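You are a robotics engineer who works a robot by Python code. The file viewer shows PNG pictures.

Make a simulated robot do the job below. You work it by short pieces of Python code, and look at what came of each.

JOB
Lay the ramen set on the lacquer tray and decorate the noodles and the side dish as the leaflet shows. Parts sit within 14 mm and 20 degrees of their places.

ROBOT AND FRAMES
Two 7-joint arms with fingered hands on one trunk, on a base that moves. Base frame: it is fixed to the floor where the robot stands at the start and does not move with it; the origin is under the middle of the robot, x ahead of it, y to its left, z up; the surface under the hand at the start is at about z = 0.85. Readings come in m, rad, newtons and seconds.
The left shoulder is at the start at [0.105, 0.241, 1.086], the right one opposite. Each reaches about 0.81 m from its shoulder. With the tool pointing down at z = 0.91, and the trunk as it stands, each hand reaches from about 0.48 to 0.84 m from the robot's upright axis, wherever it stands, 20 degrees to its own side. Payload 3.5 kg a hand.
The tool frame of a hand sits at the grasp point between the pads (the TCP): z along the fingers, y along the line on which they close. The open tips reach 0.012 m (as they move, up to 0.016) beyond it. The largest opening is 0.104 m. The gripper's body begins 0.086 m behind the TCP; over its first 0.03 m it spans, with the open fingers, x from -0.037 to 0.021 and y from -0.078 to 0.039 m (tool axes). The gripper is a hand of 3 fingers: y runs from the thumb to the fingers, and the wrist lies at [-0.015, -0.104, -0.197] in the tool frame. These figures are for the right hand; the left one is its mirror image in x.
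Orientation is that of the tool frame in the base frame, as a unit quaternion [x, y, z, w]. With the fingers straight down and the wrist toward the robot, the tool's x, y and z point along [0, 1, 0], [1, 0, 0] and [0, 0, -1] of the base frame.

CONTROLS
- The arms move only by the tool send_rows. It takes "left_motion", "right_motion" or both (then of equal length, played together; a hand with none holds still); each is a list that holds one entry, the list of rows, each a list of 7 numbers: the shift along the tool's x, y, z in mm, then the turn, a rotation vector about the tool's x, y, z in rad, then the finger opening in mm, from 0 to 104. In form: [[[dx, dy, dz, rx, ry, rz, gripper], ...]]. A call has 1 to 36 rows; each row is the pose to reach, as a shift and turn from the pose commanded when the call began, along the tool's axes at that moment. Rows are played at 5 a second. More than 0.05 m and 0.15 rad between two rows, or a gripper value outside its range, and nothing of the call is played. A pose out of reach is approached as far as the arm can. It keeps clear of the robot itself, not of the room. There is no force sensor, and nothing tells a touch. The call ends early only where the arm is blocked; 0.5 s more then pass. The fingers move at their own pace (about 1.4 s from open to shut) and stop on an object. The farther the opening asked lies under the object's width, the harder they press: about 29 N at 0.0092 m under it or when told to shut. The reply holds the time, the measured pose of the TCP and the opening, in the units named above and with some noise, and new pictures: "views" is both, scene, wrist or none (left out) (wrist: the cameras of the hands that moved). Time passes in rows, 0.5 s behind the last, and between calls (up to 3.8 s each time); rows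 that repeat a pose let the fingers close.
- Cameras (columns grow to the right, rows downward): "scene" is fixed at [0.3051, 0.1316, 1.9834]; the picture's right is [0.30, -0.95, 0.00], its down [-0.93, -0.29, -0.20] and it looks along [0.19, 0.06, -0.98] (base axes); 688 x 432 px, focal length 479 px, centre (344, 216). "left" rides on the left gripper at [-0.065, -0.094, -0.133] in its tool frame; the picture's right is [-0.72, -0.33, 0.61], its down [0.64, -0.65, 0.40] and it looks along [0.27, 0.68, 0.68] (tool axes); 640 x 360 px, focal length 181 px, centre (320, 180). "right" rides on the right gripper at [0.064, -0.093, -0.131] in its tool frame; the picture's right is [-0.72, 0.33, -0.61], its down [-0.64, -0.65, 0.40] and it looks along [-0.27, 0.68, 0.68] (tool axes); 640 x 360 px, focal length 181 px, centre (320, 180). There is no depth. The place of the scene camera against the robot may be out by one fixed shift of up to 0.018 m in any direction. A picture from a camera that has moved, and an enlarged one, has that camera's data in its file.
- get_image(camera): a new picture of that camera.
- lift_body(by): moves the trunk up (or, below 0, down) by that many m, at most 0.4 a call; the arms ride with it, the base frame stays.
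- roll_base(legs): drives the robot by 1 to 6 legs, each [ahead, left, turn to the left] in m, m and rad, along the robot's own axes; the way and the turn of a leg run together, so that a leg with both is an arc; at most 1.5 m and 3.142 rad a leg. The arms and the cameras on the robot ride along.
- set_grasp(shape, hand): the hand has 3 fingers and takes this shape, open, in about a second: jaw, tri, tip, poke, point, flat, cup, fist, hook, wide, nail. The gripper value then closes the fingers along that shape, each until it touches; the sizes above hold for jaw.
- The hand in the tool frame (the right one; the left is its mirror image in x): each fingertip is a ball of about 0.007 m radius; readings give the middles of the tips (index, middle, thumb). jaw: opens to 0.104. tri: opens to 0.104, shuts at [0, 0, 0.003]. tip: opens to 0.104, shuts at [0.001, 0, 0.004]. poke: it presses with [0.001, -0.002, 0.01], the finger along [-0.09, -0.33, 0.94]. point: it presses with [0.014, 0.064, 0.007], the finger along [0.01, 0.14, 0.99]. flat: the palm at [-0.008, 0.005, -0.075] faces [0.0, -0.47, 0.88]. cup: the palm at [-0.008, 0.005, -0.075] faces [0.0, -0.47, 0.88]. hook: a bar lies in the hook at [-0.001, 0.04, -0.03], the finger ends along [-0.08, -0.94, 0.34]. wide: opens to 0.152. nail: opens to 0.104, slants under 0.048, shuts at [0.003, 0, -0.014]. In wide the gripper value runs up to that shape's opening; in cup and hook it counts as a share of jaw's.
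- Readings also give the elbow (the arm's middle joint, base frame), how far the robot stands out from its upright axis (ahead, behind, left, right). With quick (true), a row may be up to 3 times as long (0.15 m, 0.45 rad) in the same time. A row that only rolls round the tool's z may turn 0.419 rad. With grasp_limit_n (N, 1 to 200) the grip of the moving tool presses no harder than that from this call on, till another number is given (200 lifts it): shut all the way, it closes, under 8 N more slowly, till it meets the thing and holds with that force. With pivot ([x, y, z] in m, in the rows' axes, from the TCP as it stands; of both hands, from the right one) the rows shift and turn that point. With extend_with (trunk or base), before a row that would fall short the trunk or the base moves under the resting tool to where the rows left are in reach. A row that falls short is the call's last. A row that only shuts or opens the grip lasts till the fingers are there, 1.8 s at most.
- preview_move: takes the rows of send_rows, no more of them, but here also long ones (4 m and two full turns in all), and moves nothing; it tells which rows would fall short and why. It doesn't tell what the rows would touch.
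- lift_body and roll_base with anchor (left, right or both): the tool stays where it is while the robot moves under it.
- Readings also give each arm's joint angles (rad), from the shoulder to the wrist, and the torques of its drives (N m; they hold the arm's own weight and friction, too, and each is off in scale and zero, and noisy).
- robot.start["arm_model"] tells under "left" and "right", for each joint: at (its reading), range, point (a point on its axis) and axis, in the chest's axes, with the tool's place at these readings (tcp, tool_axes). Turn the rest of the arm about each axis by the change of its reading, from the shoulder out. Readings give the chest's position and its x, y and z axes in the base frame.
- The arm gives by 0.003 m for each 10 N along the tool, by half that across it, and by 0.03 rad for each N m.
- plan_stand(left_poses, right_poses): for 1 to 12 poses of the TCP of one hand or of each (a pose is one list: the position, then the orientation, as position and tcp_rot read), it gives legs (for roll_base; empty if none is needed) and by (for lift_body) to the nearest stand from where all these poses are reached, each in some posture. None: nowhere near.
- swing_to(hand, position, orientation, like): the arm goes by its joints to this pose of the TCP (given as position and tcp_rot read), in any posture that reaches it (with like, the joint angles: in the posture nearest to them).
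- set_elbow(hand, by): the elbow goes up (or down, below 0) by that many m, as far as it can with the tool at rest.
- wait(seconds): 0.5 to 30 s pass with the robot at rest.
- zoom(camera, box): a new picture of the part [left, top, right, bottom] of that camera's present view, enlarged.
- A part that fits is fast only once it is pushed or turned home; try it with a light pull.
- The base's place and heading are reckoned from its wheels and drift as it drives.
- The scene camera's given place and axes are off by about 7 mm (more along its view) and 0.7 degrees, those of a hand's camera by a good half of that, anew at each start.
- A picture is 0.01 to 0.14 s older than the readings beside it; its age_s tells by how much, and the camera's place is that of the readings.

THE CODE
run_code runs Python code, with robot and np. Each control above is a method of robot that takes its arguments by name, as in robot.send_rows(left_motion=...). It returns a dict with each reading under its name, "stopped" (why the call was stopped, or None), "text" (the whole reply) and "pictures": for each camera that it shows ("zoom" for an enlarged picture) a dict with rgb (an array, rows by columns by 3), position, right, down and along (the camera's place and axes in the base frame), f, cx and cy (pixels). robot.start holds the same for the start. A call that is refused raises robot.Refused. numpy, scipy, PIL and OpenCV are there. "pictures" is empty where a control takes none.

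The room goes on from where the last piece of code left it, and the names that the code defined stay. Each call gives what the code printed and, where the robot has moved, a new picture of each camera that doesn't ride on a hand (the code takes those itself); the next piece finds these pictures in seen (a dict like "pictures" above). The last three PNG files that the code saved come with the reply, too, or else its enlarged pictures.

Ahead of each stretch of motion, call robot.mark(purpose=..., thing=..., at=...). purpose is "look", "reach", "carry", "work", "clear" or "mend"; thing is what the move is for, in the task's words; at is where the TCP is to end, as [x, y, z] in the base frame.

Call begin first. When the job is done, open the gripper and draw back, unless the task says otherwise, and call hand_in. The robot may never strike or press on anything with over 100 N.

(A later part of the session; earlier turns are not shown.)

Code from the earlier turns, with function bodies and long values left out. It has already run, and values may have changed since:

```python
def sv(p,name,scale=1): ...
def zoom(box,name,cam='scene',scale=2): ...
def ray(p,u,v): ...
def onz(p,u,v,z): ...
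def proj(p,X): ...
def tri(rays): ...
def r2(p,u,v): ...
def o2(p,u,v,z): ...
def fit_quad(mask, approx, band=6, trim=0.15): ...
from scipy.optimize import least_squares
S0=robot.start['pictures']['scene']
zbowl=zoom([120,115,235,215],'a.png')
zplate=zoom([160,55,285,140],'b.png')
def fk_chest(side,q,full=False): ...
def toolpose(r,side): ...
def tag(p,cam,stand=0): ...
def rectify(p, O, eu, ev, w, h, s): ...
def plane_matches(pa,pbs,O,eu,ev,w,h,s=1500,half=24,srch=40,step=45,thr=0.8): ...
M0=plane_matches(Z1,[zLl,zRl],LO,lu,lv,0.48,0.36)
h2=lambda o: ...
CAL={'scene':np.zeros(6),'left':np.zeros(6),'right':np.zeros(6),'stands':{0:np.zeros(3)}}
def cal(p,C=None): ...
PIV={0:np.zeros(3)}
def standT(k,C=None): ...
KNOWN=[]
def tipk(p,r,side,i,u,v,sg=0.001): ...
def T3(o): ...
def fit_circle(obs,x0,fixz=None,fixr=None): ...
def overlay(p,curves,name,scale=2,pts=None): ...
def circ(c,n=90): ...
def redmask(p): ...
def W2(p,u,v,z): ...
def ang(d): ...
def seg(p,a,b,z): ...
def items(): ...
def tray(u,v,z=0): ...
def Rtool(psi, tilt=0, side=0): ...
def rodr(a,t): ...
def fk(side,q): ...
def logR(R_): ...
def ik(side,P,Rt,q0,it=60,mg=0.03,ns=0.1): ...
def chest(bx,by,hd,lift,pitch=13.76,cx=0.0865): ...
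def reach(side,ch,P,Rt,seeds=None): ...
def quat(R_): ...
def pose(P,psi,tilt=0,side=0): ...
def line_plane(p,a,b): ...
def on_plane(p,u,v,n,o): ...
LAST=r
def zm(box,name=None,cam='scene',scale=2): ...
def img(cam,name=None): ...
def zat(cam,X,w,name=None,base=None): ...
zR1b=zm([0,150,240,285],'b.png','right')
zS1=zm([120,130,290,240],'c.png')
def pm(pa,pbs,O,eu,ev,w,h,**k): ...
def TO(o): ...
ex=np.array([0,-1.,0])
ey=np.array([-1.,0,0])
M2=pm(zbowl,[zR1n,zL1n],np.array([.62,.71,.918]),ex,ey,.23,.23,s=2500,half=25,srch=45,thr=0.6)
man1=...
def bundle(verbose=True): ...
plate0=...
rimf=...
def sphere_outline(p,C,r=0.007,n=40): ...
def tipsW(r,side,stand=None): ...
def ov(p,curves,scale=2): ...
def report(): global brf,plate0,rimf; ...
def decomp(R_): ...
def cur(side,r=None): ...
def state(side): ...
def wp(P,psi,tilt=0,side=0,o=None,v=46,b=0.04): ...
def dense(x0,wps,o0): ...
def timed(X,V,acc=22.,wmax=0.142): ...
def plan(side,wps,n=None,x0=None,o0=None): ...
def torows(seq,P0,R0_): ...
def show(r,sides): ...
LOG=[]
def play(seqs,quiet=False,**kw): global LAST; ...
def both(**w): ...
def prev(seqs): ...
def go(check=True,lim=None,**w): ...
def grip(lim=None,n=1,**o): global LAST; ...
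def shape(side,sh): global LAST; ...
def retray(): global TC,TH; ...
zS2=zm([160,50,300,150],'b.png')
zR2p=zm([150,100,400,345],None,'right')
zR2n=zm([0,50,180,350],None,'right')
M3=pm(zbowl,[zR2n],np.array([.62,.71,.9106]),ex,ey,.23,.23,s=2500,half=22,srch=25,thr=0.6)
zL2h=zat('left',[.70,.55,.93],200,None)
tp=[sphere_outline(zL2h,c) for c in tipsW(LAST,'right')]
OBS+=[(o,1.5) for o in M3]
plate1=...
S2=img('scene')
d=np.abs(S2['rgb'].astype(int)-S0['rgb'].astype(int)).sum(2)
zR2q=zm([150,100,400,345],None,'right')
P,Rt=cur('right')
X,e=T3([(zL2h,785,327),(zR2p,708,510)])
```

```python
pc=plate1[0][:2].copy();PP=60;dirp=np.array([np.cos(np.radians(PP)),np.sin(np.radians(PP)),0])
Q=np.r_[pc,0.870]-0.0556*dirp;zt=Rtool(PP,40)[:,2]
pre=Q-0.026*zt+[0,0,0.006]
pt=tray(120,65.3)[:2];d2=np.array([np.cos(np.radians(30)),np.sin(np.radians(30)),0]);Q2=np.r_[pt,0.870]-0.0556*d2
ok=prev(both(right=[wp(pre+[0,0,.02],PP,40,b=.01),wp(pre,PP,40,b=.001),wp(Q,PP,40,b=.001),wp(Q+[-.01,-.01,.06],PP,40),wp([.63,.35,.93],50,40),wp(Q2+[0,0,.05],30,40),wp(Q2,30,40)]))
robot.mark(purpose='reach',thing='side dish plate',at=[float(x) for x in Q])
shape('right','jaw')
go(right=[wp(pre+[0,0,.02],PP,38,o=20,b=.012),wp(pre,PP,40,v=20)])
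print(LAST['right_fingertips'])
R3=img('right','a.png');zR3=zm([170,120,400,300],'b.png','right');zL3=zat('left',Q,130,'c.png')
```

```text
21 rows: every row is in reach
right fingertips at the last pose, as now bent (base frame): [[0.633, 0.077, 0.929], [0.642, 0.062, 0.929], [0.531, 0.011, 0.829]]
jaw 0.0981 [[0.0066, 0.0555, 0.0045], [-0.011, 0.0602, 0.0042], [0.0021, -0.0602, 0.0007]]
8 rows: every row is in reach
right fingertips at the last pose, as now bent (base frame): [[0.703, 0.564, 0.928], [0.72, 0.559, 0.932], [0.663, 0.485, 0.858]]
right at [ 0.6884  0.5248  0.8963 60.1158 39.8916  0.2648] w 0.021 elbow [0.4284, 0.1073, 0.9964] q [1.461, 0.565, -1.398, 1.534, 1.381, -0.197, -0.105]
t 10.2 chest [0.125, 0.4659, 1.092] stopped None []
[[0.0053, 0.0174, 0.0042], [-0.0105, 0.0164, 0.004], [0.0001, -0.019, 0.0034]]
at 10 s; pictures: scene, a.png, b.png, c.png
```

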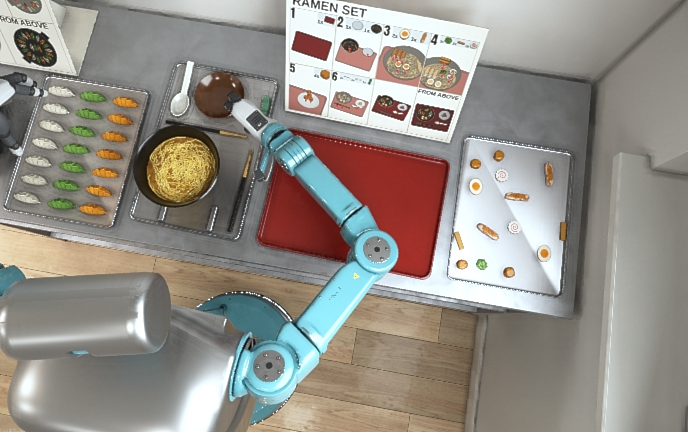

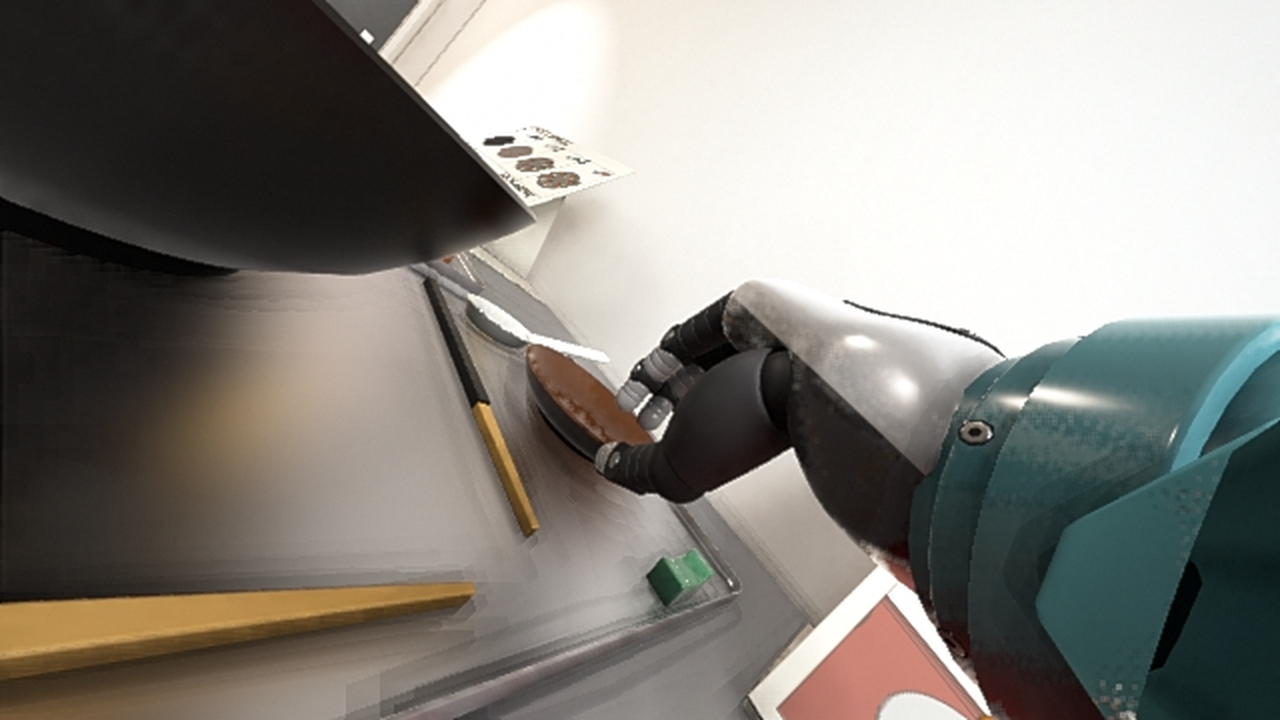

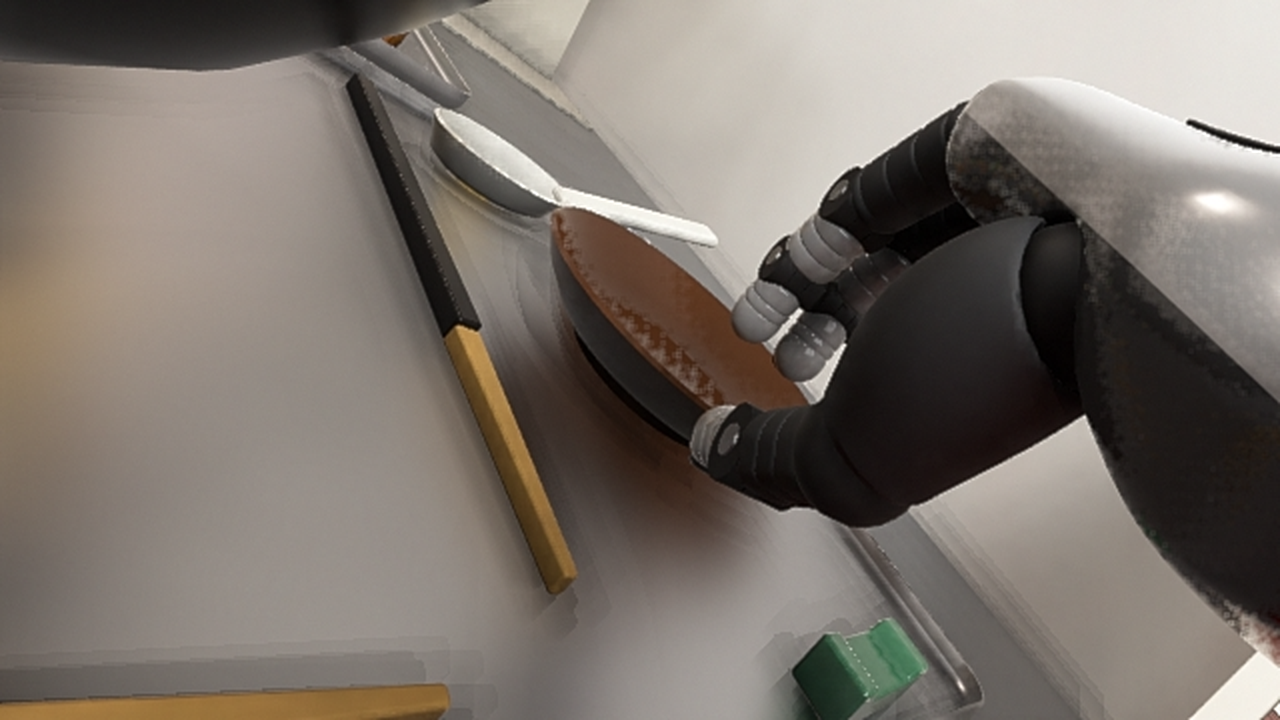

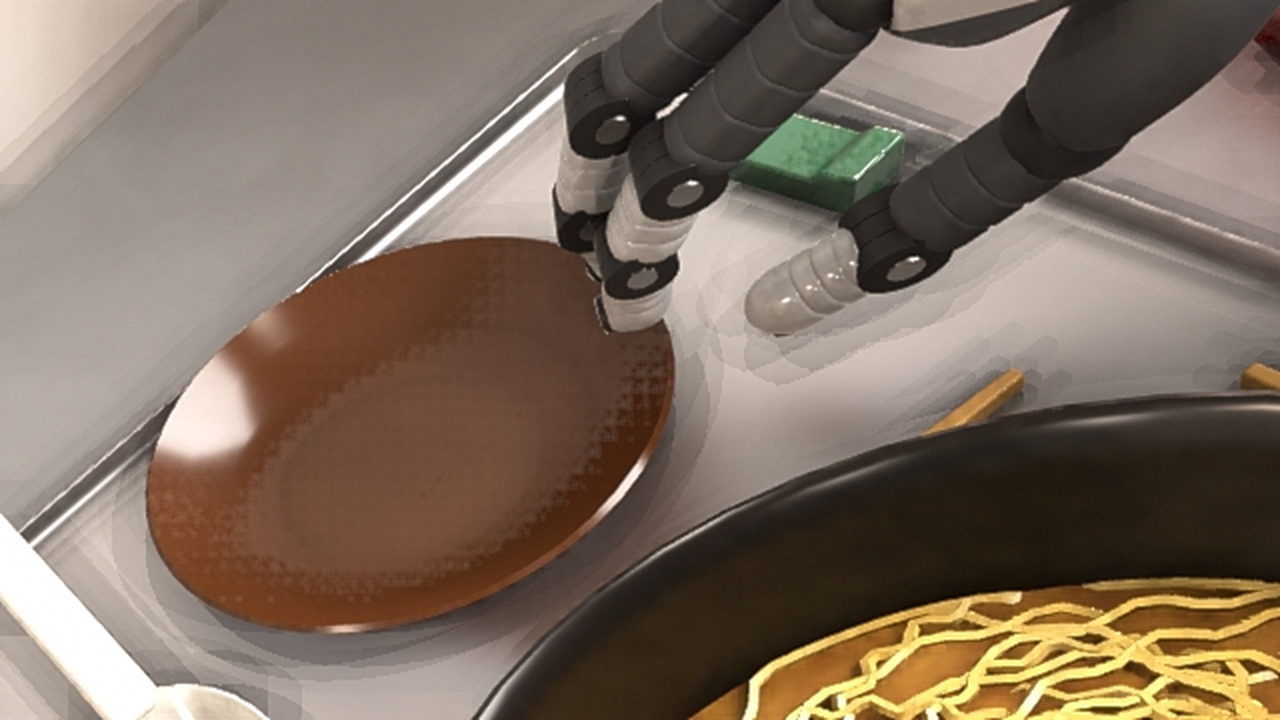

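```python
zR3p=zm([235,150,342,240],'a.png','right');zR3b=zm([100,50,300,160],'b.png','right');zR3r=zm([210,235,390,325],'c.png','right')
P,Rt=cur('right')
for nm,a,b in [('thumbIP',(729,437),(906,268)),('idxDIP',(773,255),(640,278)),('idxPIP',(838,190),(683,194))]:
    X,e=T3([(zR3,*a),(zL3,*b)]);print(nm,Rt.T@(X-P),np.round(e,4))
print(2*proj(cal(zR3),tipsW(LAST,'right')),2*proj(cal(zL3),tipsW(LAST,'right')))
print(2*proj(cal(zR3),np.array([T3(o)[0] for o in man1])))
```

```text
thumbIP [ 0.0102 -0.0289 -0.0165] [0.0012 0.0012]
idxDIP [ 0.0162  0.0261 -0.0095] [0.001 0.001]
idxPIP [ 0.0185  0.0335 -0.034 ] [0.0012 0.0012]
[[756.9137 321.7495]
 [797.6337 359.1572]
 [722.4735 445.3435]] [[631.4513 288.656 ]
 [626.6955 239.5183]
 [786.2469 290.6215]]
[[   563.2842    578.6134]
 [   462.2666    330.5912]
 [   432.4741    700.6732]
 [  -626.6498    771.1947]
 [  3836.6012   1131.1273]
 [-21742.0849  -3479.8291]
 [   711.1634    237.1138]]
at 10 s; pictures: a.png, b.png, c.png
```

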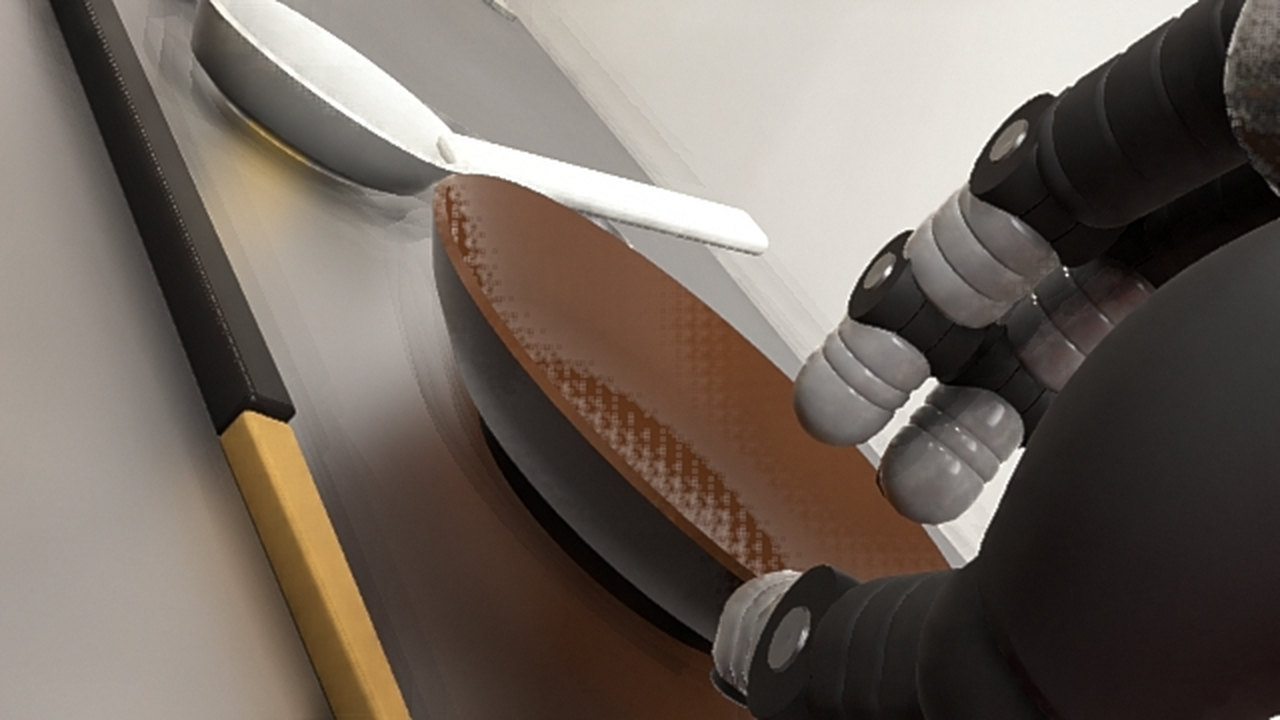

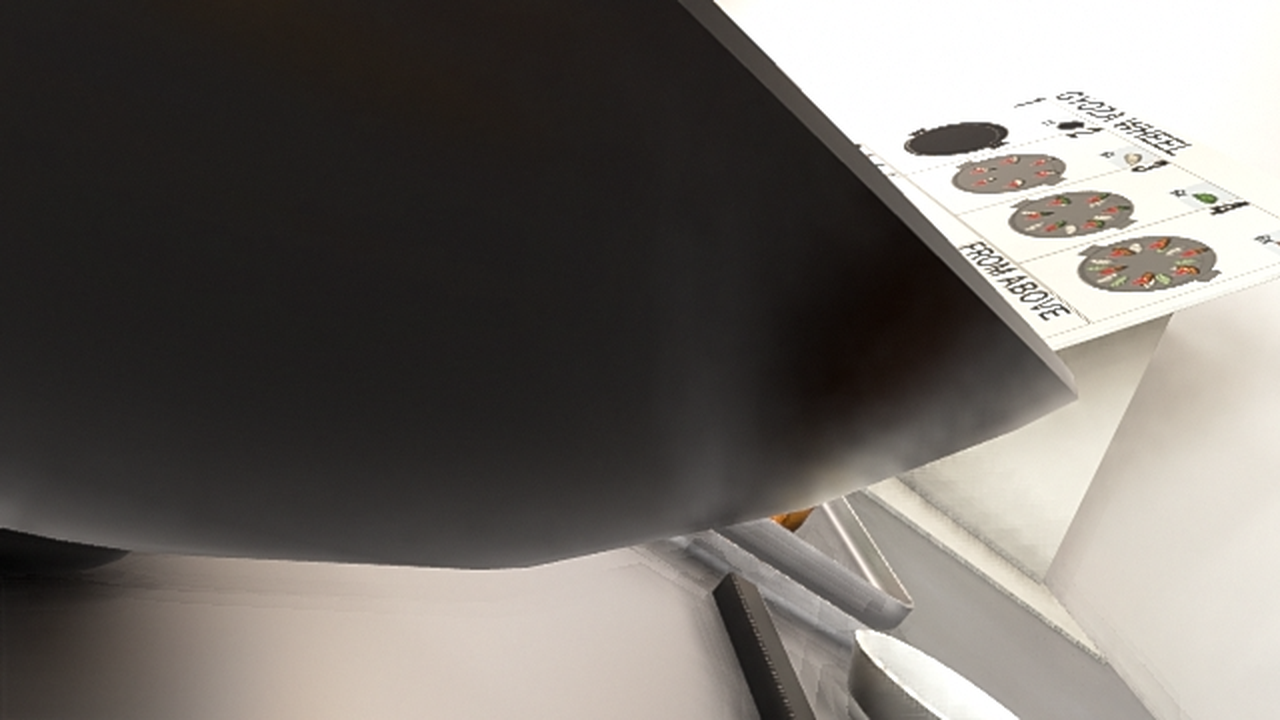

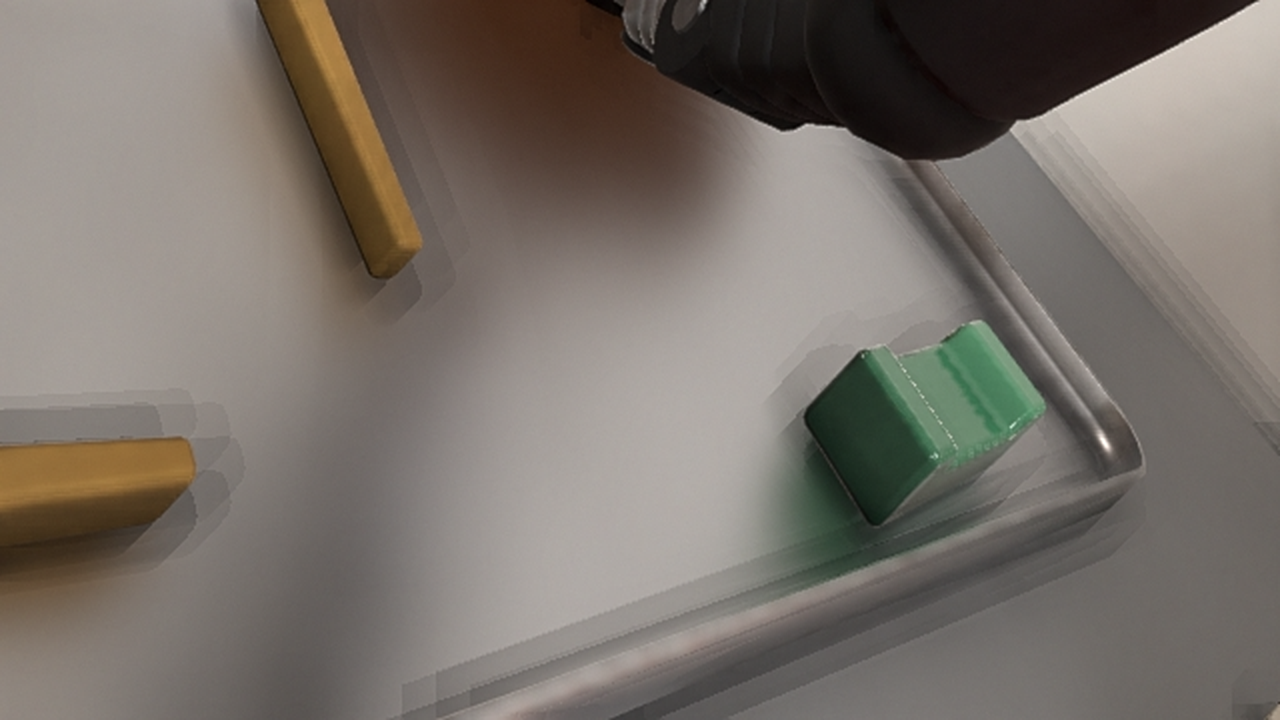

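```python
man2=[[(zR3r,412,250),(zplate,940,833),(zL3,1018,374),(zR2p,504,671)],[(zR3p,270,413),(zplate,663,783),(zR2p,452,424)],[(zR3r,192,458),(zS1,1053,162),(zL3,1250,368),(zR1b,1128,104)],
[(zR3r,934,460),(zplate,1135,607),(zL3,901,133)],[(zR3r,868,352),(zplate,1076,600),(zL3,857,178)],[(zR3r,806,415),(zL3,852,209)]]
OBS+=[(h2(o),0.7) for o in man2]
tipk(zR3p,LAST,'right',0,843,398,0.0005);tipk(zR3p,LAST,'right',1,931,474,0.0005);tipk(zL3,LAST,'right',2,776,305,0.001);tipk(zL3,LAST,'right',0,632,302,0.001)
bundle();report();retray()
for o in man2: print(T3(o)[0],np.round(T3(o)[1],4))
plate1=fit_circle([(zR2p,[(535,285),(650,163),(808,335),(690,459)]),(zL3,[(146,490),(490,236),(675,375),(340,632)]),(zS2,[(381,400),(620,591)]),(zR3p,[(436,190),(470,174),(630,248),(800,400),(530,370),(690,535)])],[.7,.56,.87,.06]);print('plate now',plate1)
def prof(p,pts,c):
    for u,v in pts:
        o,d=ray(cal(p),u/2,v/2);t=((c[:2]-o[:2])@d[:2])/(d[:2]@d[:2]);X=o+d*t;print('   r %.4f z %.4f'%(np.linalg.norm(X[:2]-c[:2]),X[2]))
print('plate');prof(zR3p,[(434,200),(433,240),(438,290),(455,350),(480,412),(486,440)],plate1[0])
print('bowl');prof(zR3b,[(1077,398),(1015,430),(850,493),(700,531),(520,568),(300,562),(130,550)],rimf[0])
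```

```text
{'scene': array([-0.001 ,  0.0015, -0.0006, -0.0021,  0.0002,  0.0076]), 'left': array([-0.0064,  0.0013,  0.0047,  0.0015,  0.0082, -0.0117]), 'right': array([-0.0012, -0.0004, -0.0119,  0.0091,  0.0104, -0.0024]), 'stands': {0: array([0., 0., 0.]), 1: array([-0.0001, -0.0008,  0.0006])}}
rms 0.2294357728603567 med 0.05341151652325793 known [-0.3  0.7 -0.4  0.5  0.6  0.4 -0.4 -0.  -0.4 -2.5  1.  -0.  -1.5 -0.1 -1.7  0.7 -0.8  0.3  0.  -1.2  0.3 -0.5 -0.3 -0.2  0.2  0.1  1.5  0.7 -0.9 -0.1  1.1
  0.3  0.7  0.2  1.5 -0.5]
sd [0.0018 0.0028 0.0013 0.0025 0.0016 0.0019 0.0007 0.0005 0.0006 0.0016 0.0017 0.0013 0.0003 0.0005 0.0005 0.0017 0.0011 0.0013 0.0009 0.0011 0.0012]
[ 0.6801 -0.0807  0.8748] [0.0006 0.0005 0.0004]
[ 0.7282 -0.1355  0.8668] [0.0004 0.0005 0.0002]
[ 0.6126 -0.1934  0.8677] [0.0003 0.0005 0.0003]
[ 0.5702 -0.2702  0.8765] [0.0005 0.0005]
[ 0.5046 -0.1401  0.8704] [0.0005 0.0006 0.0006]
[0.6417 0.488  0.8613] [0.0005 0.0005 0.0003]
[0.635  0.5565 0.8612] [0.0002 0.0002]
[0.6119 0.466  0.8609] [0.0002 0.0001 0.    ]
[0.543  0.4598 0.8647] [0.0002 0.0002]
[0.3963 0.492  0.8638] [0.0004 0.0002 0.0003]
[0.4538 0.4992 0.8573] [0.0003 0.0002 0.0002]
[0.7787 0.6773 0.8933] [0.0005 0.0005]
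noodle plane [ 0.0018 -0.006   0.9131]
plate (array([0.7151, 0.5546, 0.8807, 0.062 ]), np.float64(0.0005561076573539978))
rim (array([0.5069, 0.593 , 0.9423, 0.0978]), np.float64(0.0019146491252569064))
tray [0.5622 0.1862] 4.923760879393168 0.29754239859045023 0.41641370957714574
[0.643  0.4889 0.8582] [0.0006 0.0004 0.0003 0.0008]
[0.6354 0.5573 0.8603] [0.0003 0.0002 0.0003]
[0.6129 0.4666 0.8588] [0.0003 0.0004 0.0001 0.0002]
[0.7105 0.46   0.8669] [0.0001 0.0006 0.0007]
[0.7072 0.4738 0.8679] [0.0003 0.0002 0.0002]
[0.7092 0.4741 0.8556] [0.0002 0.0002]
plate now (array([0.72  , 0.5854, 0.8786, 0.0617]), np.float64(0.0034555395157261914))
plate
   r 0.0599 z 0.8756
   r 0.0557 z 0.8700
   r 0.0497 z 0.8636
   r 0.0409 z 0.8570
   r 0.0307 z 0.8510
   r 0.0267 z 0.8478
bowl
   r 0.0983 z 0.9401
   r 0.0955 z 0.9320
   r 0.0863 z 0.9121
   r 0.0767 z 0.8958
   r 0.0650 z 0.8777
   r 0.0486 z 0.8625
   r 0.0368 z 0.8532
at 10 s; pictures: none, as the robot has not moved
```

```python
VP={}  # per-viewpoint reading noise
def vkey(p): return (p['cam'],)+tuple(np.round(p['position'],4))+tuple(np.round(p['along'],4))
for c in ('scene','left','right'): CAL[c]=np.r_[CAL[c][:6],0.]
CAL['vp']={}
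def cal(p,C=None):
    C=C or CAL;c=C[p['cam']]
    if '_R' not in p:
        u_,_,vt=np.linalg.svd(np.array([p['right'],p['down'],p['along']]).T);p['_R']=u_@vt;p['_k']=vkey(p)
    Rc=p['_R'];e=C['vp'].get(p['_k'])
    c6=c[:6] if e is None else c[:6]+e
    t=np.linalg.norm(c6[3:])+1e-12
    pos=np.array(p['position'])+Rc@c6[:3];Rc=Rc@rodr(c6[3:]/t,t)
    if p['cam']!='scene':
        Rw,tw=standT(p['stand'],C);pos=Rw@pos+tw;Rc=Rw@Rc
    q=dict(p);q.update(position=pos,right=Rc[:,0],down=Rc[:,1],along=Rc[:,2],f=p['f']*(1+c[6]));return q
def standT(k,C=None):
    C=C or CAL;s=C['stands'][k];Rw=rodr(np.array([0,0,1.]),s[2])
    return Rw,PIV[k]-Rw@PIV[k]+np.array([s[0],s[1],0])
LEVEL=[]  # (indices of OBS that lie level, sigma)
def bundle(verbose=True,sf=0.01,svp=(0.0005,0.0012)):
    ks=[k for k in CAL['stands'] if k!=0]
    pics=[];pid={};ip=[];iu=[];io=[];iw=[]
    def pi(p):
        cal(p);k=(p['_k'],p['stand'] if p['cam']!='scene' else 0)
        if k not in pid: pid[k]=len(pics);pics.append({k:v for k,v in p.items() if k!='rgb'})
        return pid[k]
    for n,(o,w) in enumerate(OBS):
        for p,u,v in o: ip.append(pi(p));iu.append([(u-p['cx'])/p['f'],(v-p['cy'])/p['f'],1]);io.append(n);iw.append(w)
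    kn=[(pi(p),np.array([(u-p['cx'])/p['f'],(v-p['cy'])/p['f'],1]),X,k,sg) for p,u,v,X,k,sg in KNOWN]
    vks=[p['_k'] for p in pics if p['cam']!='scene'];n0=21+3*len(ks)
    def unpack(x):
        C={'scene':x[:7],'left':x[7:14],'right':x[14:21],'stands':{0:np.zeros(3)},'vp':{k:x[n0+6*i:n0+6*i+6] for i,k in enumerate(vks)}}
        for i,k in enumerate(ks): C['stands'][k]=x[21+3*i:24+3*i]
        return C
    sig=np.array([.012]*3+[.010]*3+[sf]+([.004,.004,.007]+[.007]*3+[sf])*2+[.01,.01,.015]*len(ks)+([svp[0]]*3+[svp[1]]*3)*len(vks))
    ip=np.array(ip);iu=np.array(iu);io=np.array(io);iw=np.array(iw)
    def res(x):
        C=unpack(x);qs=[cal(p,C) for p in pics]
        Ps=np.array([q['position'] for q in qs]);Rs=np.array([np.array([q['right'],q['down'],q['along']*q['f']/p['f']]).T for p,q in zip(pics,qs)])
        d=np.einsum('nij,nj->ni',Rs[ip],iu);d/=np.linalg.norm(d,axis=1)[:,None];o=Ps[ip];M=np.eye(3)-d[:,:,None]*d[:,None,:]
        A=np.zeros((len(OBS),3,3));b=np.zeros((len(OBS),3));np.add.at(A,io,M);np.add.at(b,io,np.einsum('nij,nj->ni',M,o))
        X=np.linalg.solve(A,b[...,None])[...,0]
        rob=lambda r:np.sign(r)*np.sqrt(2*(np.sqrt(1+r*r)-1)+1e-14)
        out=[x/sig,rob((np.cross(X[io]-o,d)/(0.0003*iw[:,None])).ravel())]
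        for idx,sg in LEVEL: out.append(rob((X[idx,2]-X[idx,2].mean())/sg))
        for i,dd,Xk,k,sg in kn:
            Rw,tw=standT(k,C);dv=Rs[i]@dd;out.append(np.cross(Rw@Xk+tw-Ps[i],dv/np.linalg.norm(dv))/sg)
        return np.concatenate(out)
    x0=np.concatenate([CAL['scene'],CAL['left'],CAL['right']]+[CAL['stands'][k] for k in ks]+[CAL['vp'].get(k,np.zeros(6)) for k in vks])
    r=least_squares(res,x0,x_scale=sig,max_nfev=25)
    CAL.update(unpack(r.x))
    if verbose:
        print({k:v for k,v in CAL.items() if k!='vp'});print('cost',r.cost,'med',np.median(abs(r.fun[len(sig):])),'known',np.linalg.norm(r.fun[-3*len(kn):].reshape(-1,3),axis=1).round(1))
        print('vp',np.array([(v*1000).round(1) for v in CAL['vp'].values()]))
        print('sd',np.sqrt(np.diag(np.linalg.inv(r.jac.T@r.jac)))[:n0])
ids={id(o):i for i,(o,w) in enumerate(OBS)}
LEVEL.append((np.array([ids[id(o)] for o in M2]),0.0005))
n0_=len(M0);LEVEL.append((np.array([n0_+1,n0_+2]),0.0003));LEVEL.append((np.array([n0_,n0_+3]),0.0005));LEVEL.append((np.arange(n0_+7,n0_+14),0.001))
for sf in (0.01,0.0001):
    bundle(sf=sf);report()
    for o in man2: print(T3(o)[0],np.round(T3(o)[1],4))
print([ (np.array(r['right_position']),r['robot x, y, heading']) for r in LOG])
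```

```text
{'scene': array([ 0.0007, -0.0028, -0.0022, -0.0049, -0.0017,  0.01  , -0.0011]), 'left': array([-0.0058,  0.0018,  0.0066,  0.0037,  0.0065, -0.009 , -0.0027]), 'right': array([-0.0004, -0.0013, -0.0119,  0.0046,  0.0088, -0.0011, -0.0004]), 'stands': {0: array([0., 0., 0.]), 1: array([0.0016, 0.0003, 0.0013])}}
cost 66.99352019210454 med 0.06421040049918099 known [0.3 0.7 0.7 1.7 1.3 1.7 0.8 0.3 1.2 0.8 0.9 1.8]
vp [[ 0.   0.1  0.3 -0.6 -0.5 -0.2]
 [ 0.2  0.  -0.2  0.1  0.1  0.5]
 [-0.2 -0.2  0.4  0.5 -0.2  0.1]
 [-0.4  0.3  0.   0.  -0.7  0.1]
 [ 0.5 -0.   0.1  0.1  0.3 -0.5]
 [-0.5  0.2 -0.2 -0.5  0.  -0.1]
 [ 0.2 -0.4 -0.2  0.8  1.  -0.4]
 [ 0.1  0.1 -0.  -0.2  0.4  0.2]]
sd [0.0015 0.0022 0.0041 0.002  0.0014 0.0018 0.0038 0.0006 0.0006 0.001  0.0017 0.0016 0.0013 0.002  0.0004 0.0005 0.0006 0.0019 0.0014 0.0013 0.0016 0.0012
 0.0012 0.0014]
[ 0.6819 -0.0813  0.8716] [0.0005 0.0004 0.0004]
[ 0.7302 -0.1366  0.8633] [0.0004 0.0004 0.0002]
[ 0.6143 -0.1948  0.8633] [0.0001 0.0004 0.0003]
[ 0.5714 -0.2723  0.8718] [0.0004 0.0004]
[ 0.5057 -0.1408  0.8661] [0.0002 0.0008 0.0006]
[0.6444 0.49   0.8589] [0.0004 0.0005 0.0001]
[0.6377 0.5589 0.8589] [0.0002 0.0002]
[0.6145 0.4681 0.8583] [0.0002 0.0002 0.0001]
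[0.545  0.4618 0.8629] [0.0002 0.0002]
[0.3979 0.4951 0.8605] [0.0004 0.0002 0.0002]
[0.4557 0.502  0.8546] [0.0003 0.0002 0.0002]
[0.782  0.6795 0.892 ] [0.0004 0.0004]
noodle plane [0.001  0.0003 0.9115]
plate (array([0.7182, 0.5567, 0.8786, 0.0623]), np.float64(0.00041611126478586363))
rim (array([0.5092, 0.5958, 0.9407, 0.0982]), np.float64(0.0019744427974071888))
[0.6449 0.4901 0.8581] [0.0003 0.0005 0.0004 0.0004]
[0.6375 0.559  0.8599] [0.0002 0.0002 0.0002]
[0.6145 0.468  0.8587] [0.0002 0.0002 0.0001 0.0003]
[0.7123 0.461  0.8667] [0.0001 0.0004 0.0004]
[0.7089 0.4748 0.8677] [0.0001 0.0002 0.0002]
[0.7107 0.4751 0.8555] [0.0003 0.0003]
{'scene': array([ 0.0006, -0.0023, -0.0034, -0.0041, -0.0016,  0.0104, -0.    ]), 'left': array([-0.0057,  0.0019,  0.0057,  0.0043,  0.0061, -0.0088, -0.    ]), 'right': array([-0.0004, -0.0014, -0.012 ,  0.0045,  0.0089, -0.0008, -0.    ]), 'stands': {0: array([0., 0., 0.]), 1: array([0.002 , 0.0006, 0.0009])}}
cost 67.90975097858292 med 0.0676513672773404 known [0.3 0.7 0.7 1.9 1.4 1.7 0.8 0.3 1.2 0.9 0.9 1.7]
vp [[ 0.1  0.1  0.2 -0.6 -0.7 -0.2]
 [ 0.2 -0.  -0.2 -0.   0.1  0.6]
 [-0.2 -0.2  0.3  0.5 -0.3 -0. ]
 [-0.5  0.3  0.1  0.1 -0.6  0.1]
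 [ 0.6 -0.1  0.1  0.1  0.4 -0.5]
 [-0.5  0.2 -0.2 -0.5  0.  -0.1]
 [ 0.2 -0.4 -0.2  0.8  1.1 -0.3]
 [ 0.1  0.1 -0.  -0.2  0.4  0.2]]
sd [0.0014 0.0021 0.0011 0.0018 0.0013 0.0017 0.0001 0.0006 0.0006 0.0008 0.0016 0.0016 0.0013 0.0001 0.0004 0.0005 0.0006 0.0018 0.0014 0.0012 0.0001 0.0011
 0.0011 0.0014]
[ 0.6822 -0.0813  0.8714] [0.0006 0.0004 0.0004]
[ 0.7305 -0.1366  0.863 ] [0.0003 0.0004 0.0002]
[ 0.6144 -0.1948  0.8633] [0.0002 0.0004 0.0003]
[ 0.5715 -0.2722  0.8717] [0.0004 0.0004]
[ 0.5057 -0.1407  0.8662] [0.0002 0.0007 0.0006]
[0.645  0.4902 0.8589] [0.0004 0.0005 0.0001]
[0.6383 0.5591 0.8588] [0.0002 0.0002]
[0.6151 0.4683 0.8583] [0.0002 0.0002 0.0002]
[0.5455 0.462  0.8629] [0.0002 0.0002]
[0.3984 0.4955 0.8597] [0.0004 0.0002 0.0003]
[0.4563 0.5025 0.8539] [0.0003 0.0002 0.0002]
[0.7827 0.6796 0.892 ] [0.0004 0.0004]
noodle plane [0.0005 0.0003 0.9116]
plate (array([0.7188, 0.5568, 0.8786, 0.0623]), np.float64(0.00038982203562581974))
rim (array([0.5097, 0.596 , 0.9406, 0.0983]), np.float64(0.0018715074915381796))
[0.6454 0.4902 0.8581] [0.0003 0.0005 0.0004 0.0004]
[0.638  0.5591 0.8599] [0.0002 0.0002 0.0002]
[0.615  0.4681 0.8586] [0.0002 0.0002 0.0001 0.0002]
[0.7129 0.4611 0.8666] [0.0001 0.0004 0.0004]
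[0.7095 0.4749 0.8677] [0.0001 0.0002 0.0002]
[0.7113 0.4752 0.8554] [0.0003 0.0003]
[(array([0.7173, 0.558 , 0.9141]), [0.0394, 0.4575, 0.083]), (array([0.6869, 0.5233, 0.8963]), [0.0394, 0.4575, 0.083])]
at 10 s; pictures: none, as the robot has not moved
```

```python
_b=bundle
def bundle(verbose=True): _b(verbose,sf=0.0001)
retray()
plate1=fit_circle([(zR2p,[(535,285),(650,163),(808,335),(690,459)]),(zL3,[(146,490),(490,236),(675,375),(340,632)]),(zS2,[(381,400),(620,591)])],[.7,.56,.87,.06]);print('plate now',plate1)
prof(zR3p,[(434,200),(433,240),(438,290),(455,350)],plate1[0])
pc=plate1[0][:2].copy();Rp=Rtool(PP,40)
Q=np.r_[pc,0.872]-0.0548*dirp;G=Q-Rp@np.array([-0.0026,-0.0007,0.0037]);print(G)
go(right=[wp(G-0.014*Rp[:,2]+[0,0,.001],PP,40,o=13,v=12,b=.005),wp(G,PP,40,v=8)],check=False)
print(tipsW(LAST,'right'))
grip(right=0,lim=25)
zR4=zm([235,150,342,240],'a.png','right');zL4=zat('left',Q,130,'b.png')
```

```text
tray [0.5636 0.187 ] 4.768219096704219 0.29813982479684403 0.41751205465240165
plate now (array([0.7234, 0.5865, 0.8782, 0.0619]), np.float64(0.0005150000395449175))
   r 0.0611 z 0.8751
   r 0.0569 z 0.8695
   r 0.0509 z 0.8631
   r 0.0421 z 0.8564
[0.6929 0.5387 0.8753]
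right at [ 0.6925  0.5385  0.8768 59.824  40.4922 -0.0928] w 0.0122 elbow [0.432, 0.1268, 0.9859] q [1.426, 0.508, -1.41, 1.471, 1.326, -0.155, -0.089]
t 11.5 chest [0.1253, 0.4658, 1.091] stopped None []
[[0.6929 0.5482 0.8807]
 [0.7061 0.5399 0.8799]
 [0.6889 0.535  0.8733]]
right w 0.0077 tips  [[0.6907, 0.5491, 0.8789], [0.7066, 0.54, 0.8799], [0.6899, 0.5361, 0.8741]] at [ 0.693   0.5386  0.8766 59.6875 40.6521 -0.1284]
at 12 s; pictures: scene, a.png, b.png
```

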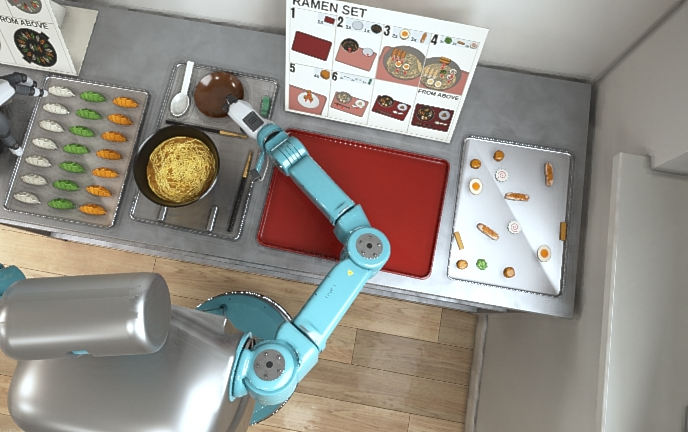

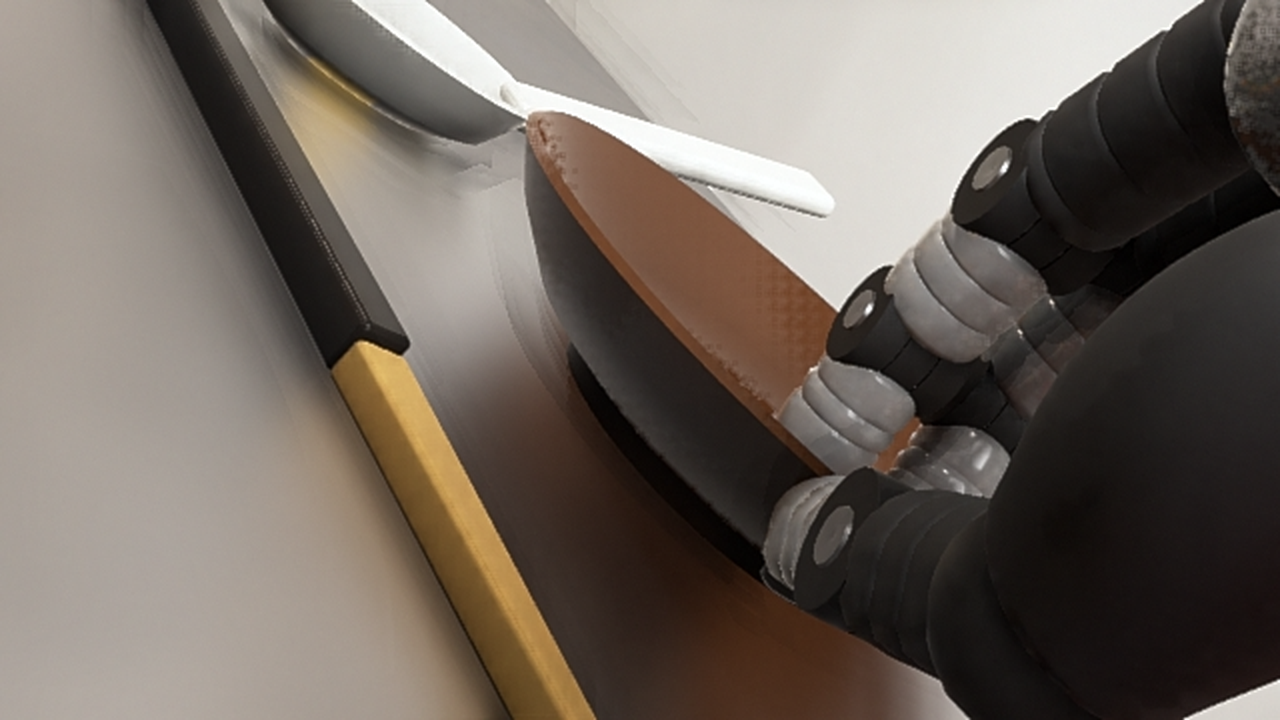

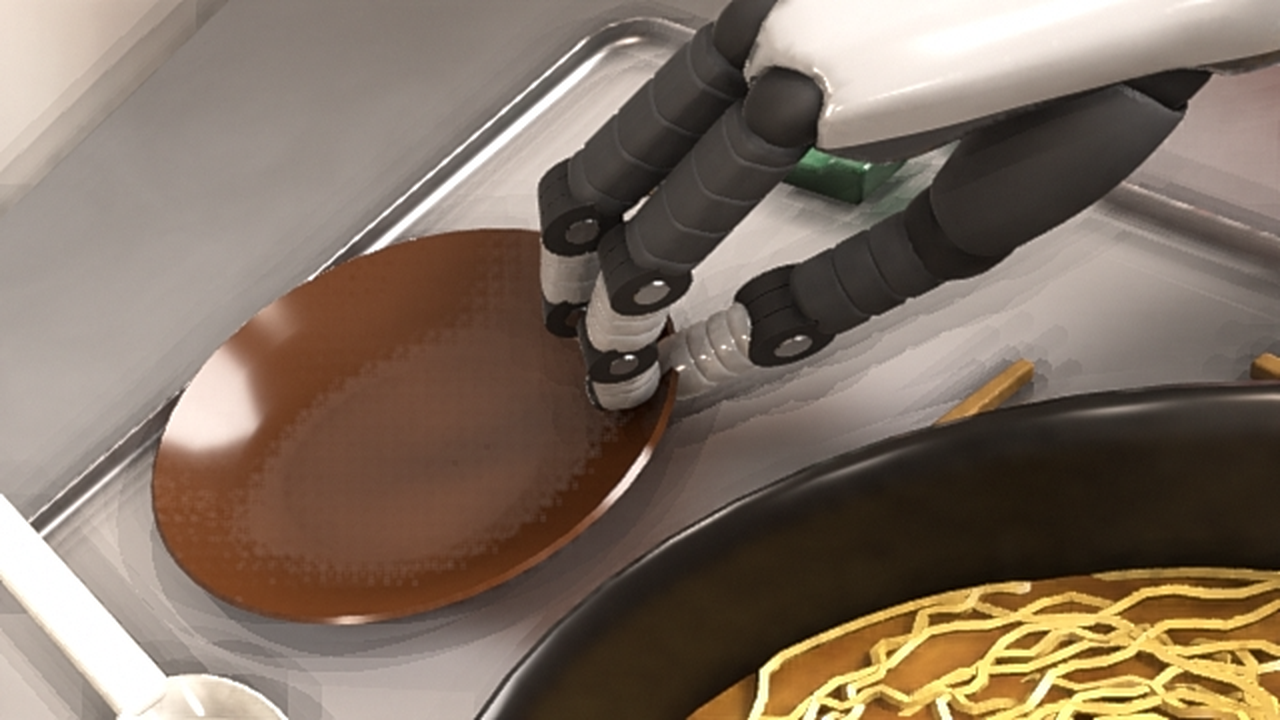

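```python
for r in LOG[-3:]: print(r['right_width'],r['right_fingertips'],r['right_position'],r['right_joint torques'])
print(LAST['text'])
overlay(zR4,[sphere_outline(zR4,c) for c in tipsW(LAST,'right')]+[circ(plate1[0])],'a.png')
overlay(zL4,[sphere_outline(zL4,c) for c in tipsW(LAST,'right')]+[circ(plate1[0])],'b.png')
```

```text
0.021 [[0.0053, 0.0174, 0.0042], [-0.0105, 0.0164, 0.004], [0.0001, -0.019, 0.0034]] [0.6869, 0.5233, 0.8963] [11.29, 1.04, 7.31, 1.57, 0.1, 0.7, 0.17]
0.0122 [[0.0045, 0.0091, 0.0027], [-0.0111, 0.0082, 0.0029], [0.0013, -0.0059, -0.0004]] [0.6905, 0.5373, 0.8768] [11.19, 1.44, 6.36, 1.32, -0.03, 0.43, 0.13]
0.0077 [[0.0073, 0.0075, 0.0034], [-0.0111, 0.0083, 0.0028], [0.0014, -0.0044, -0.0005]] [0.691, 0.5374, 0.8766] [10.62, 1.41, 5.64, 1.57, 0.06, 0.28, 0.19]
time_s: 12.5
left_position: [0.4635, 0.7799, 1.1715]
left_tcp_rot: [0.678, 0.735, 0.0, 0.001]
left_width: 0.1034
left_shape: jaw
left_fingertips: [[-0.0058, 0.0585, 0.003], [0.0098, 0.0587, 0.0041], [0.0004, -0.0591, 0.0019]]
left_joint angles: [2.175, 0.993, -0.925, 1.944, 1.571, -2.004, 0.901]
left_joint torques: [8.75, -2.41, 3.75, -1.94, -0.36, 0.42, 0.0]
left_elbow: [0.2738, 0.9601, 1.1675]
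right_position: [0.691, 0.5374, 0.8766]
right_tcp_rot: [0.246, 0.905, 0.335, 0.092]
right_width: 0.0077
right_shape: jaw
right_fingertips: [[0.0073, 0.0075, 0.0034], [-0.0111, 0.0083, 0.0028], [0.0014, -0.0044, -0.0005]]
right_joint angles: [1.426, 0.508, -1.41, 1.471, 1.326, -0.152, -0.091]
right_joint torques: [10.62, 1.41, 5.64, 1.57, 0.06, 0.28, 0.19]
right_elbow: [0.4345, 0.1263, 0.9825]
right joints allow a turn about the tool's z of: [0.0, 0.0]
trunk travel left (down, up): [-0.185, 0.569]
robot x, y, heading: [0.0395, 0.4575, 0.083]
stands out: [0.684, 0.24, 0.556, 0.432]
chest position: [0.1255, 0.4659, 1.091]
chest axes: [[0.968, 0.0778, -0.2384], [-0.0801, 0.9968, 0.0], [0.2377, 0.0191, 0.9712]]
at 12 s; pictures: a.png, b.png
```

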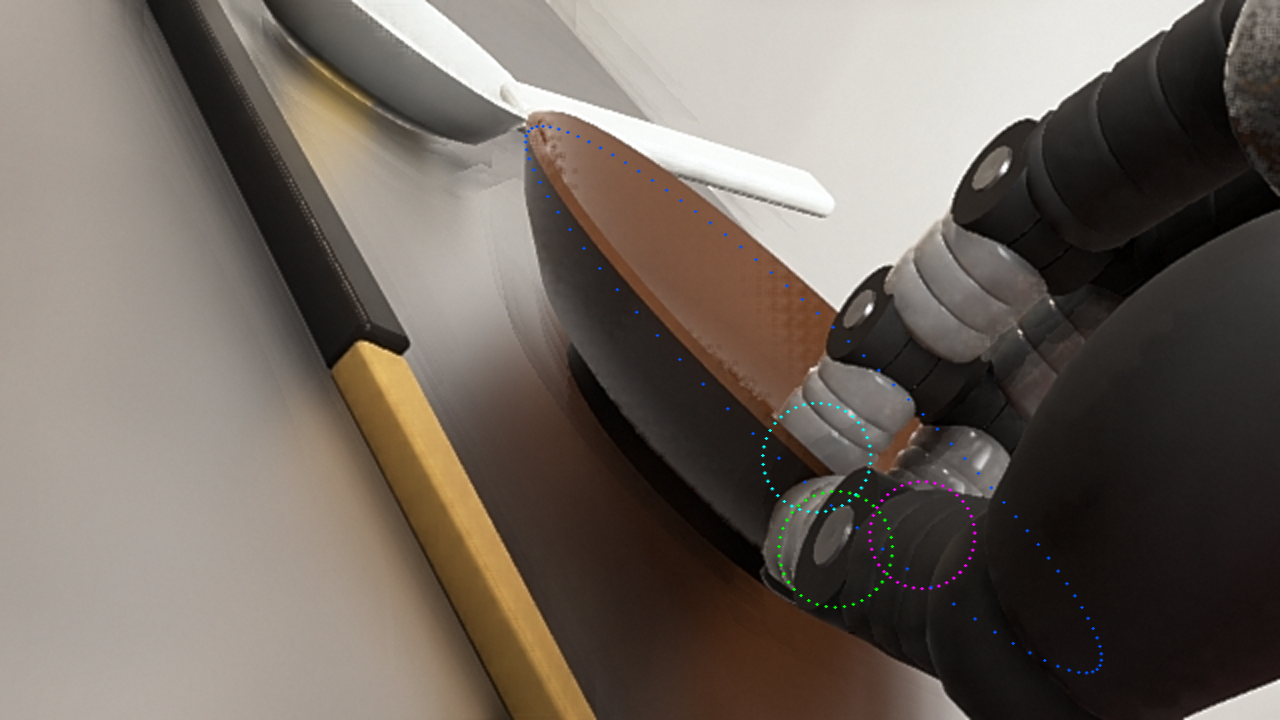

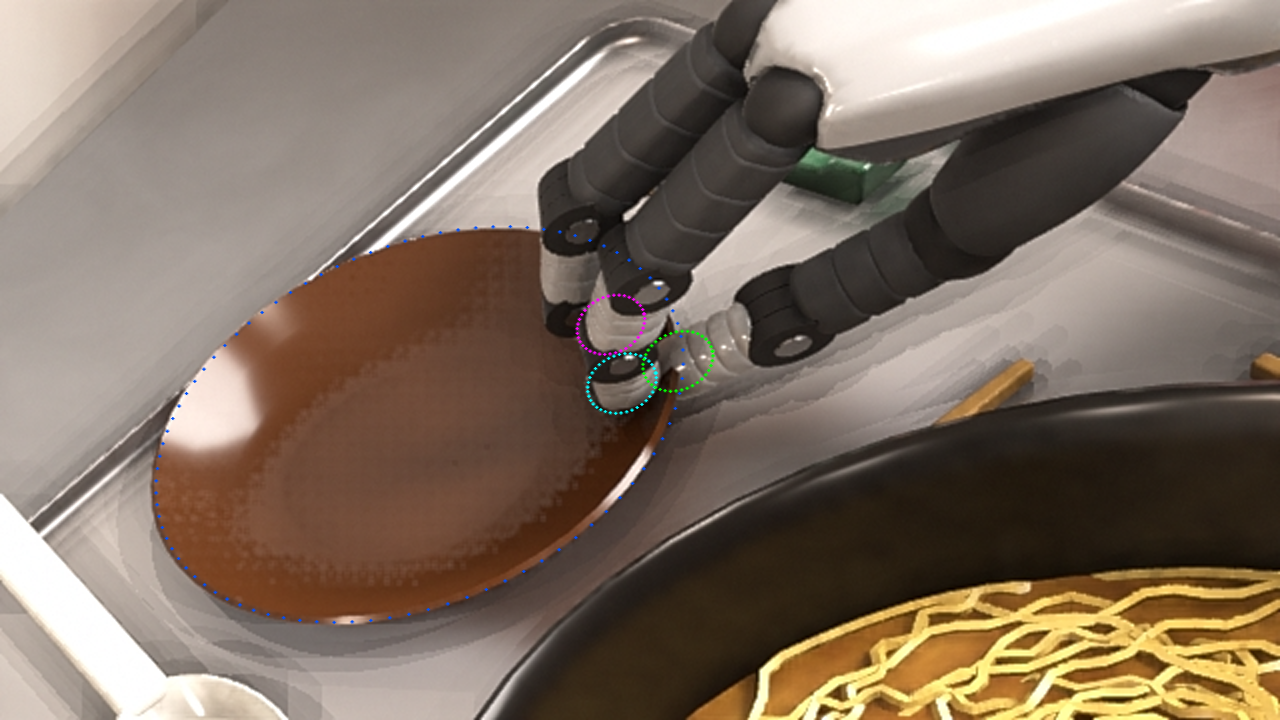

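```python
pt=tray(120,65.3)[:2]
robot.mark(purpose='carry',thing='side dish plate',at=[float(x) for x in np.r_[pt,0.876]-0.056*d2])
s0=state('right');GP=s0.copy()
go(right=[wp(s0[:3]+[0,0,.02],PP,40.5,v=12,b=.01),wp(s0[:3]+[-.012,-.02,.05],PP,40.5,v=25)],check=False)
print(LAST['right_width'],LAST['right_fingertips'])
zR5=zm([235,150,342,240],'a.png','right');zL5=zat('left',state('right')[:3]+.03*dirp,130,'b.png')
```

```text
right at [ 0.6811  0.5174  0.925  59.974  40.0511  0.2284] w 0.0057 elbow [0.4286, 0.1045, 1.0042] q [1.473, 0.6, -1.339, 1.611, 1.276, -0.274, 0.023]
t 13.6 chest [0.1258, 0.4659, 1.0909] stopped None []
0.0057 [[0.0074, 0.009, 0.0026], [-0.0112, 0.0075, 0.0043], [0.0019, -0.0042, 0.0007]]
at 14 s; pictures: scene, a.png, b.png
```

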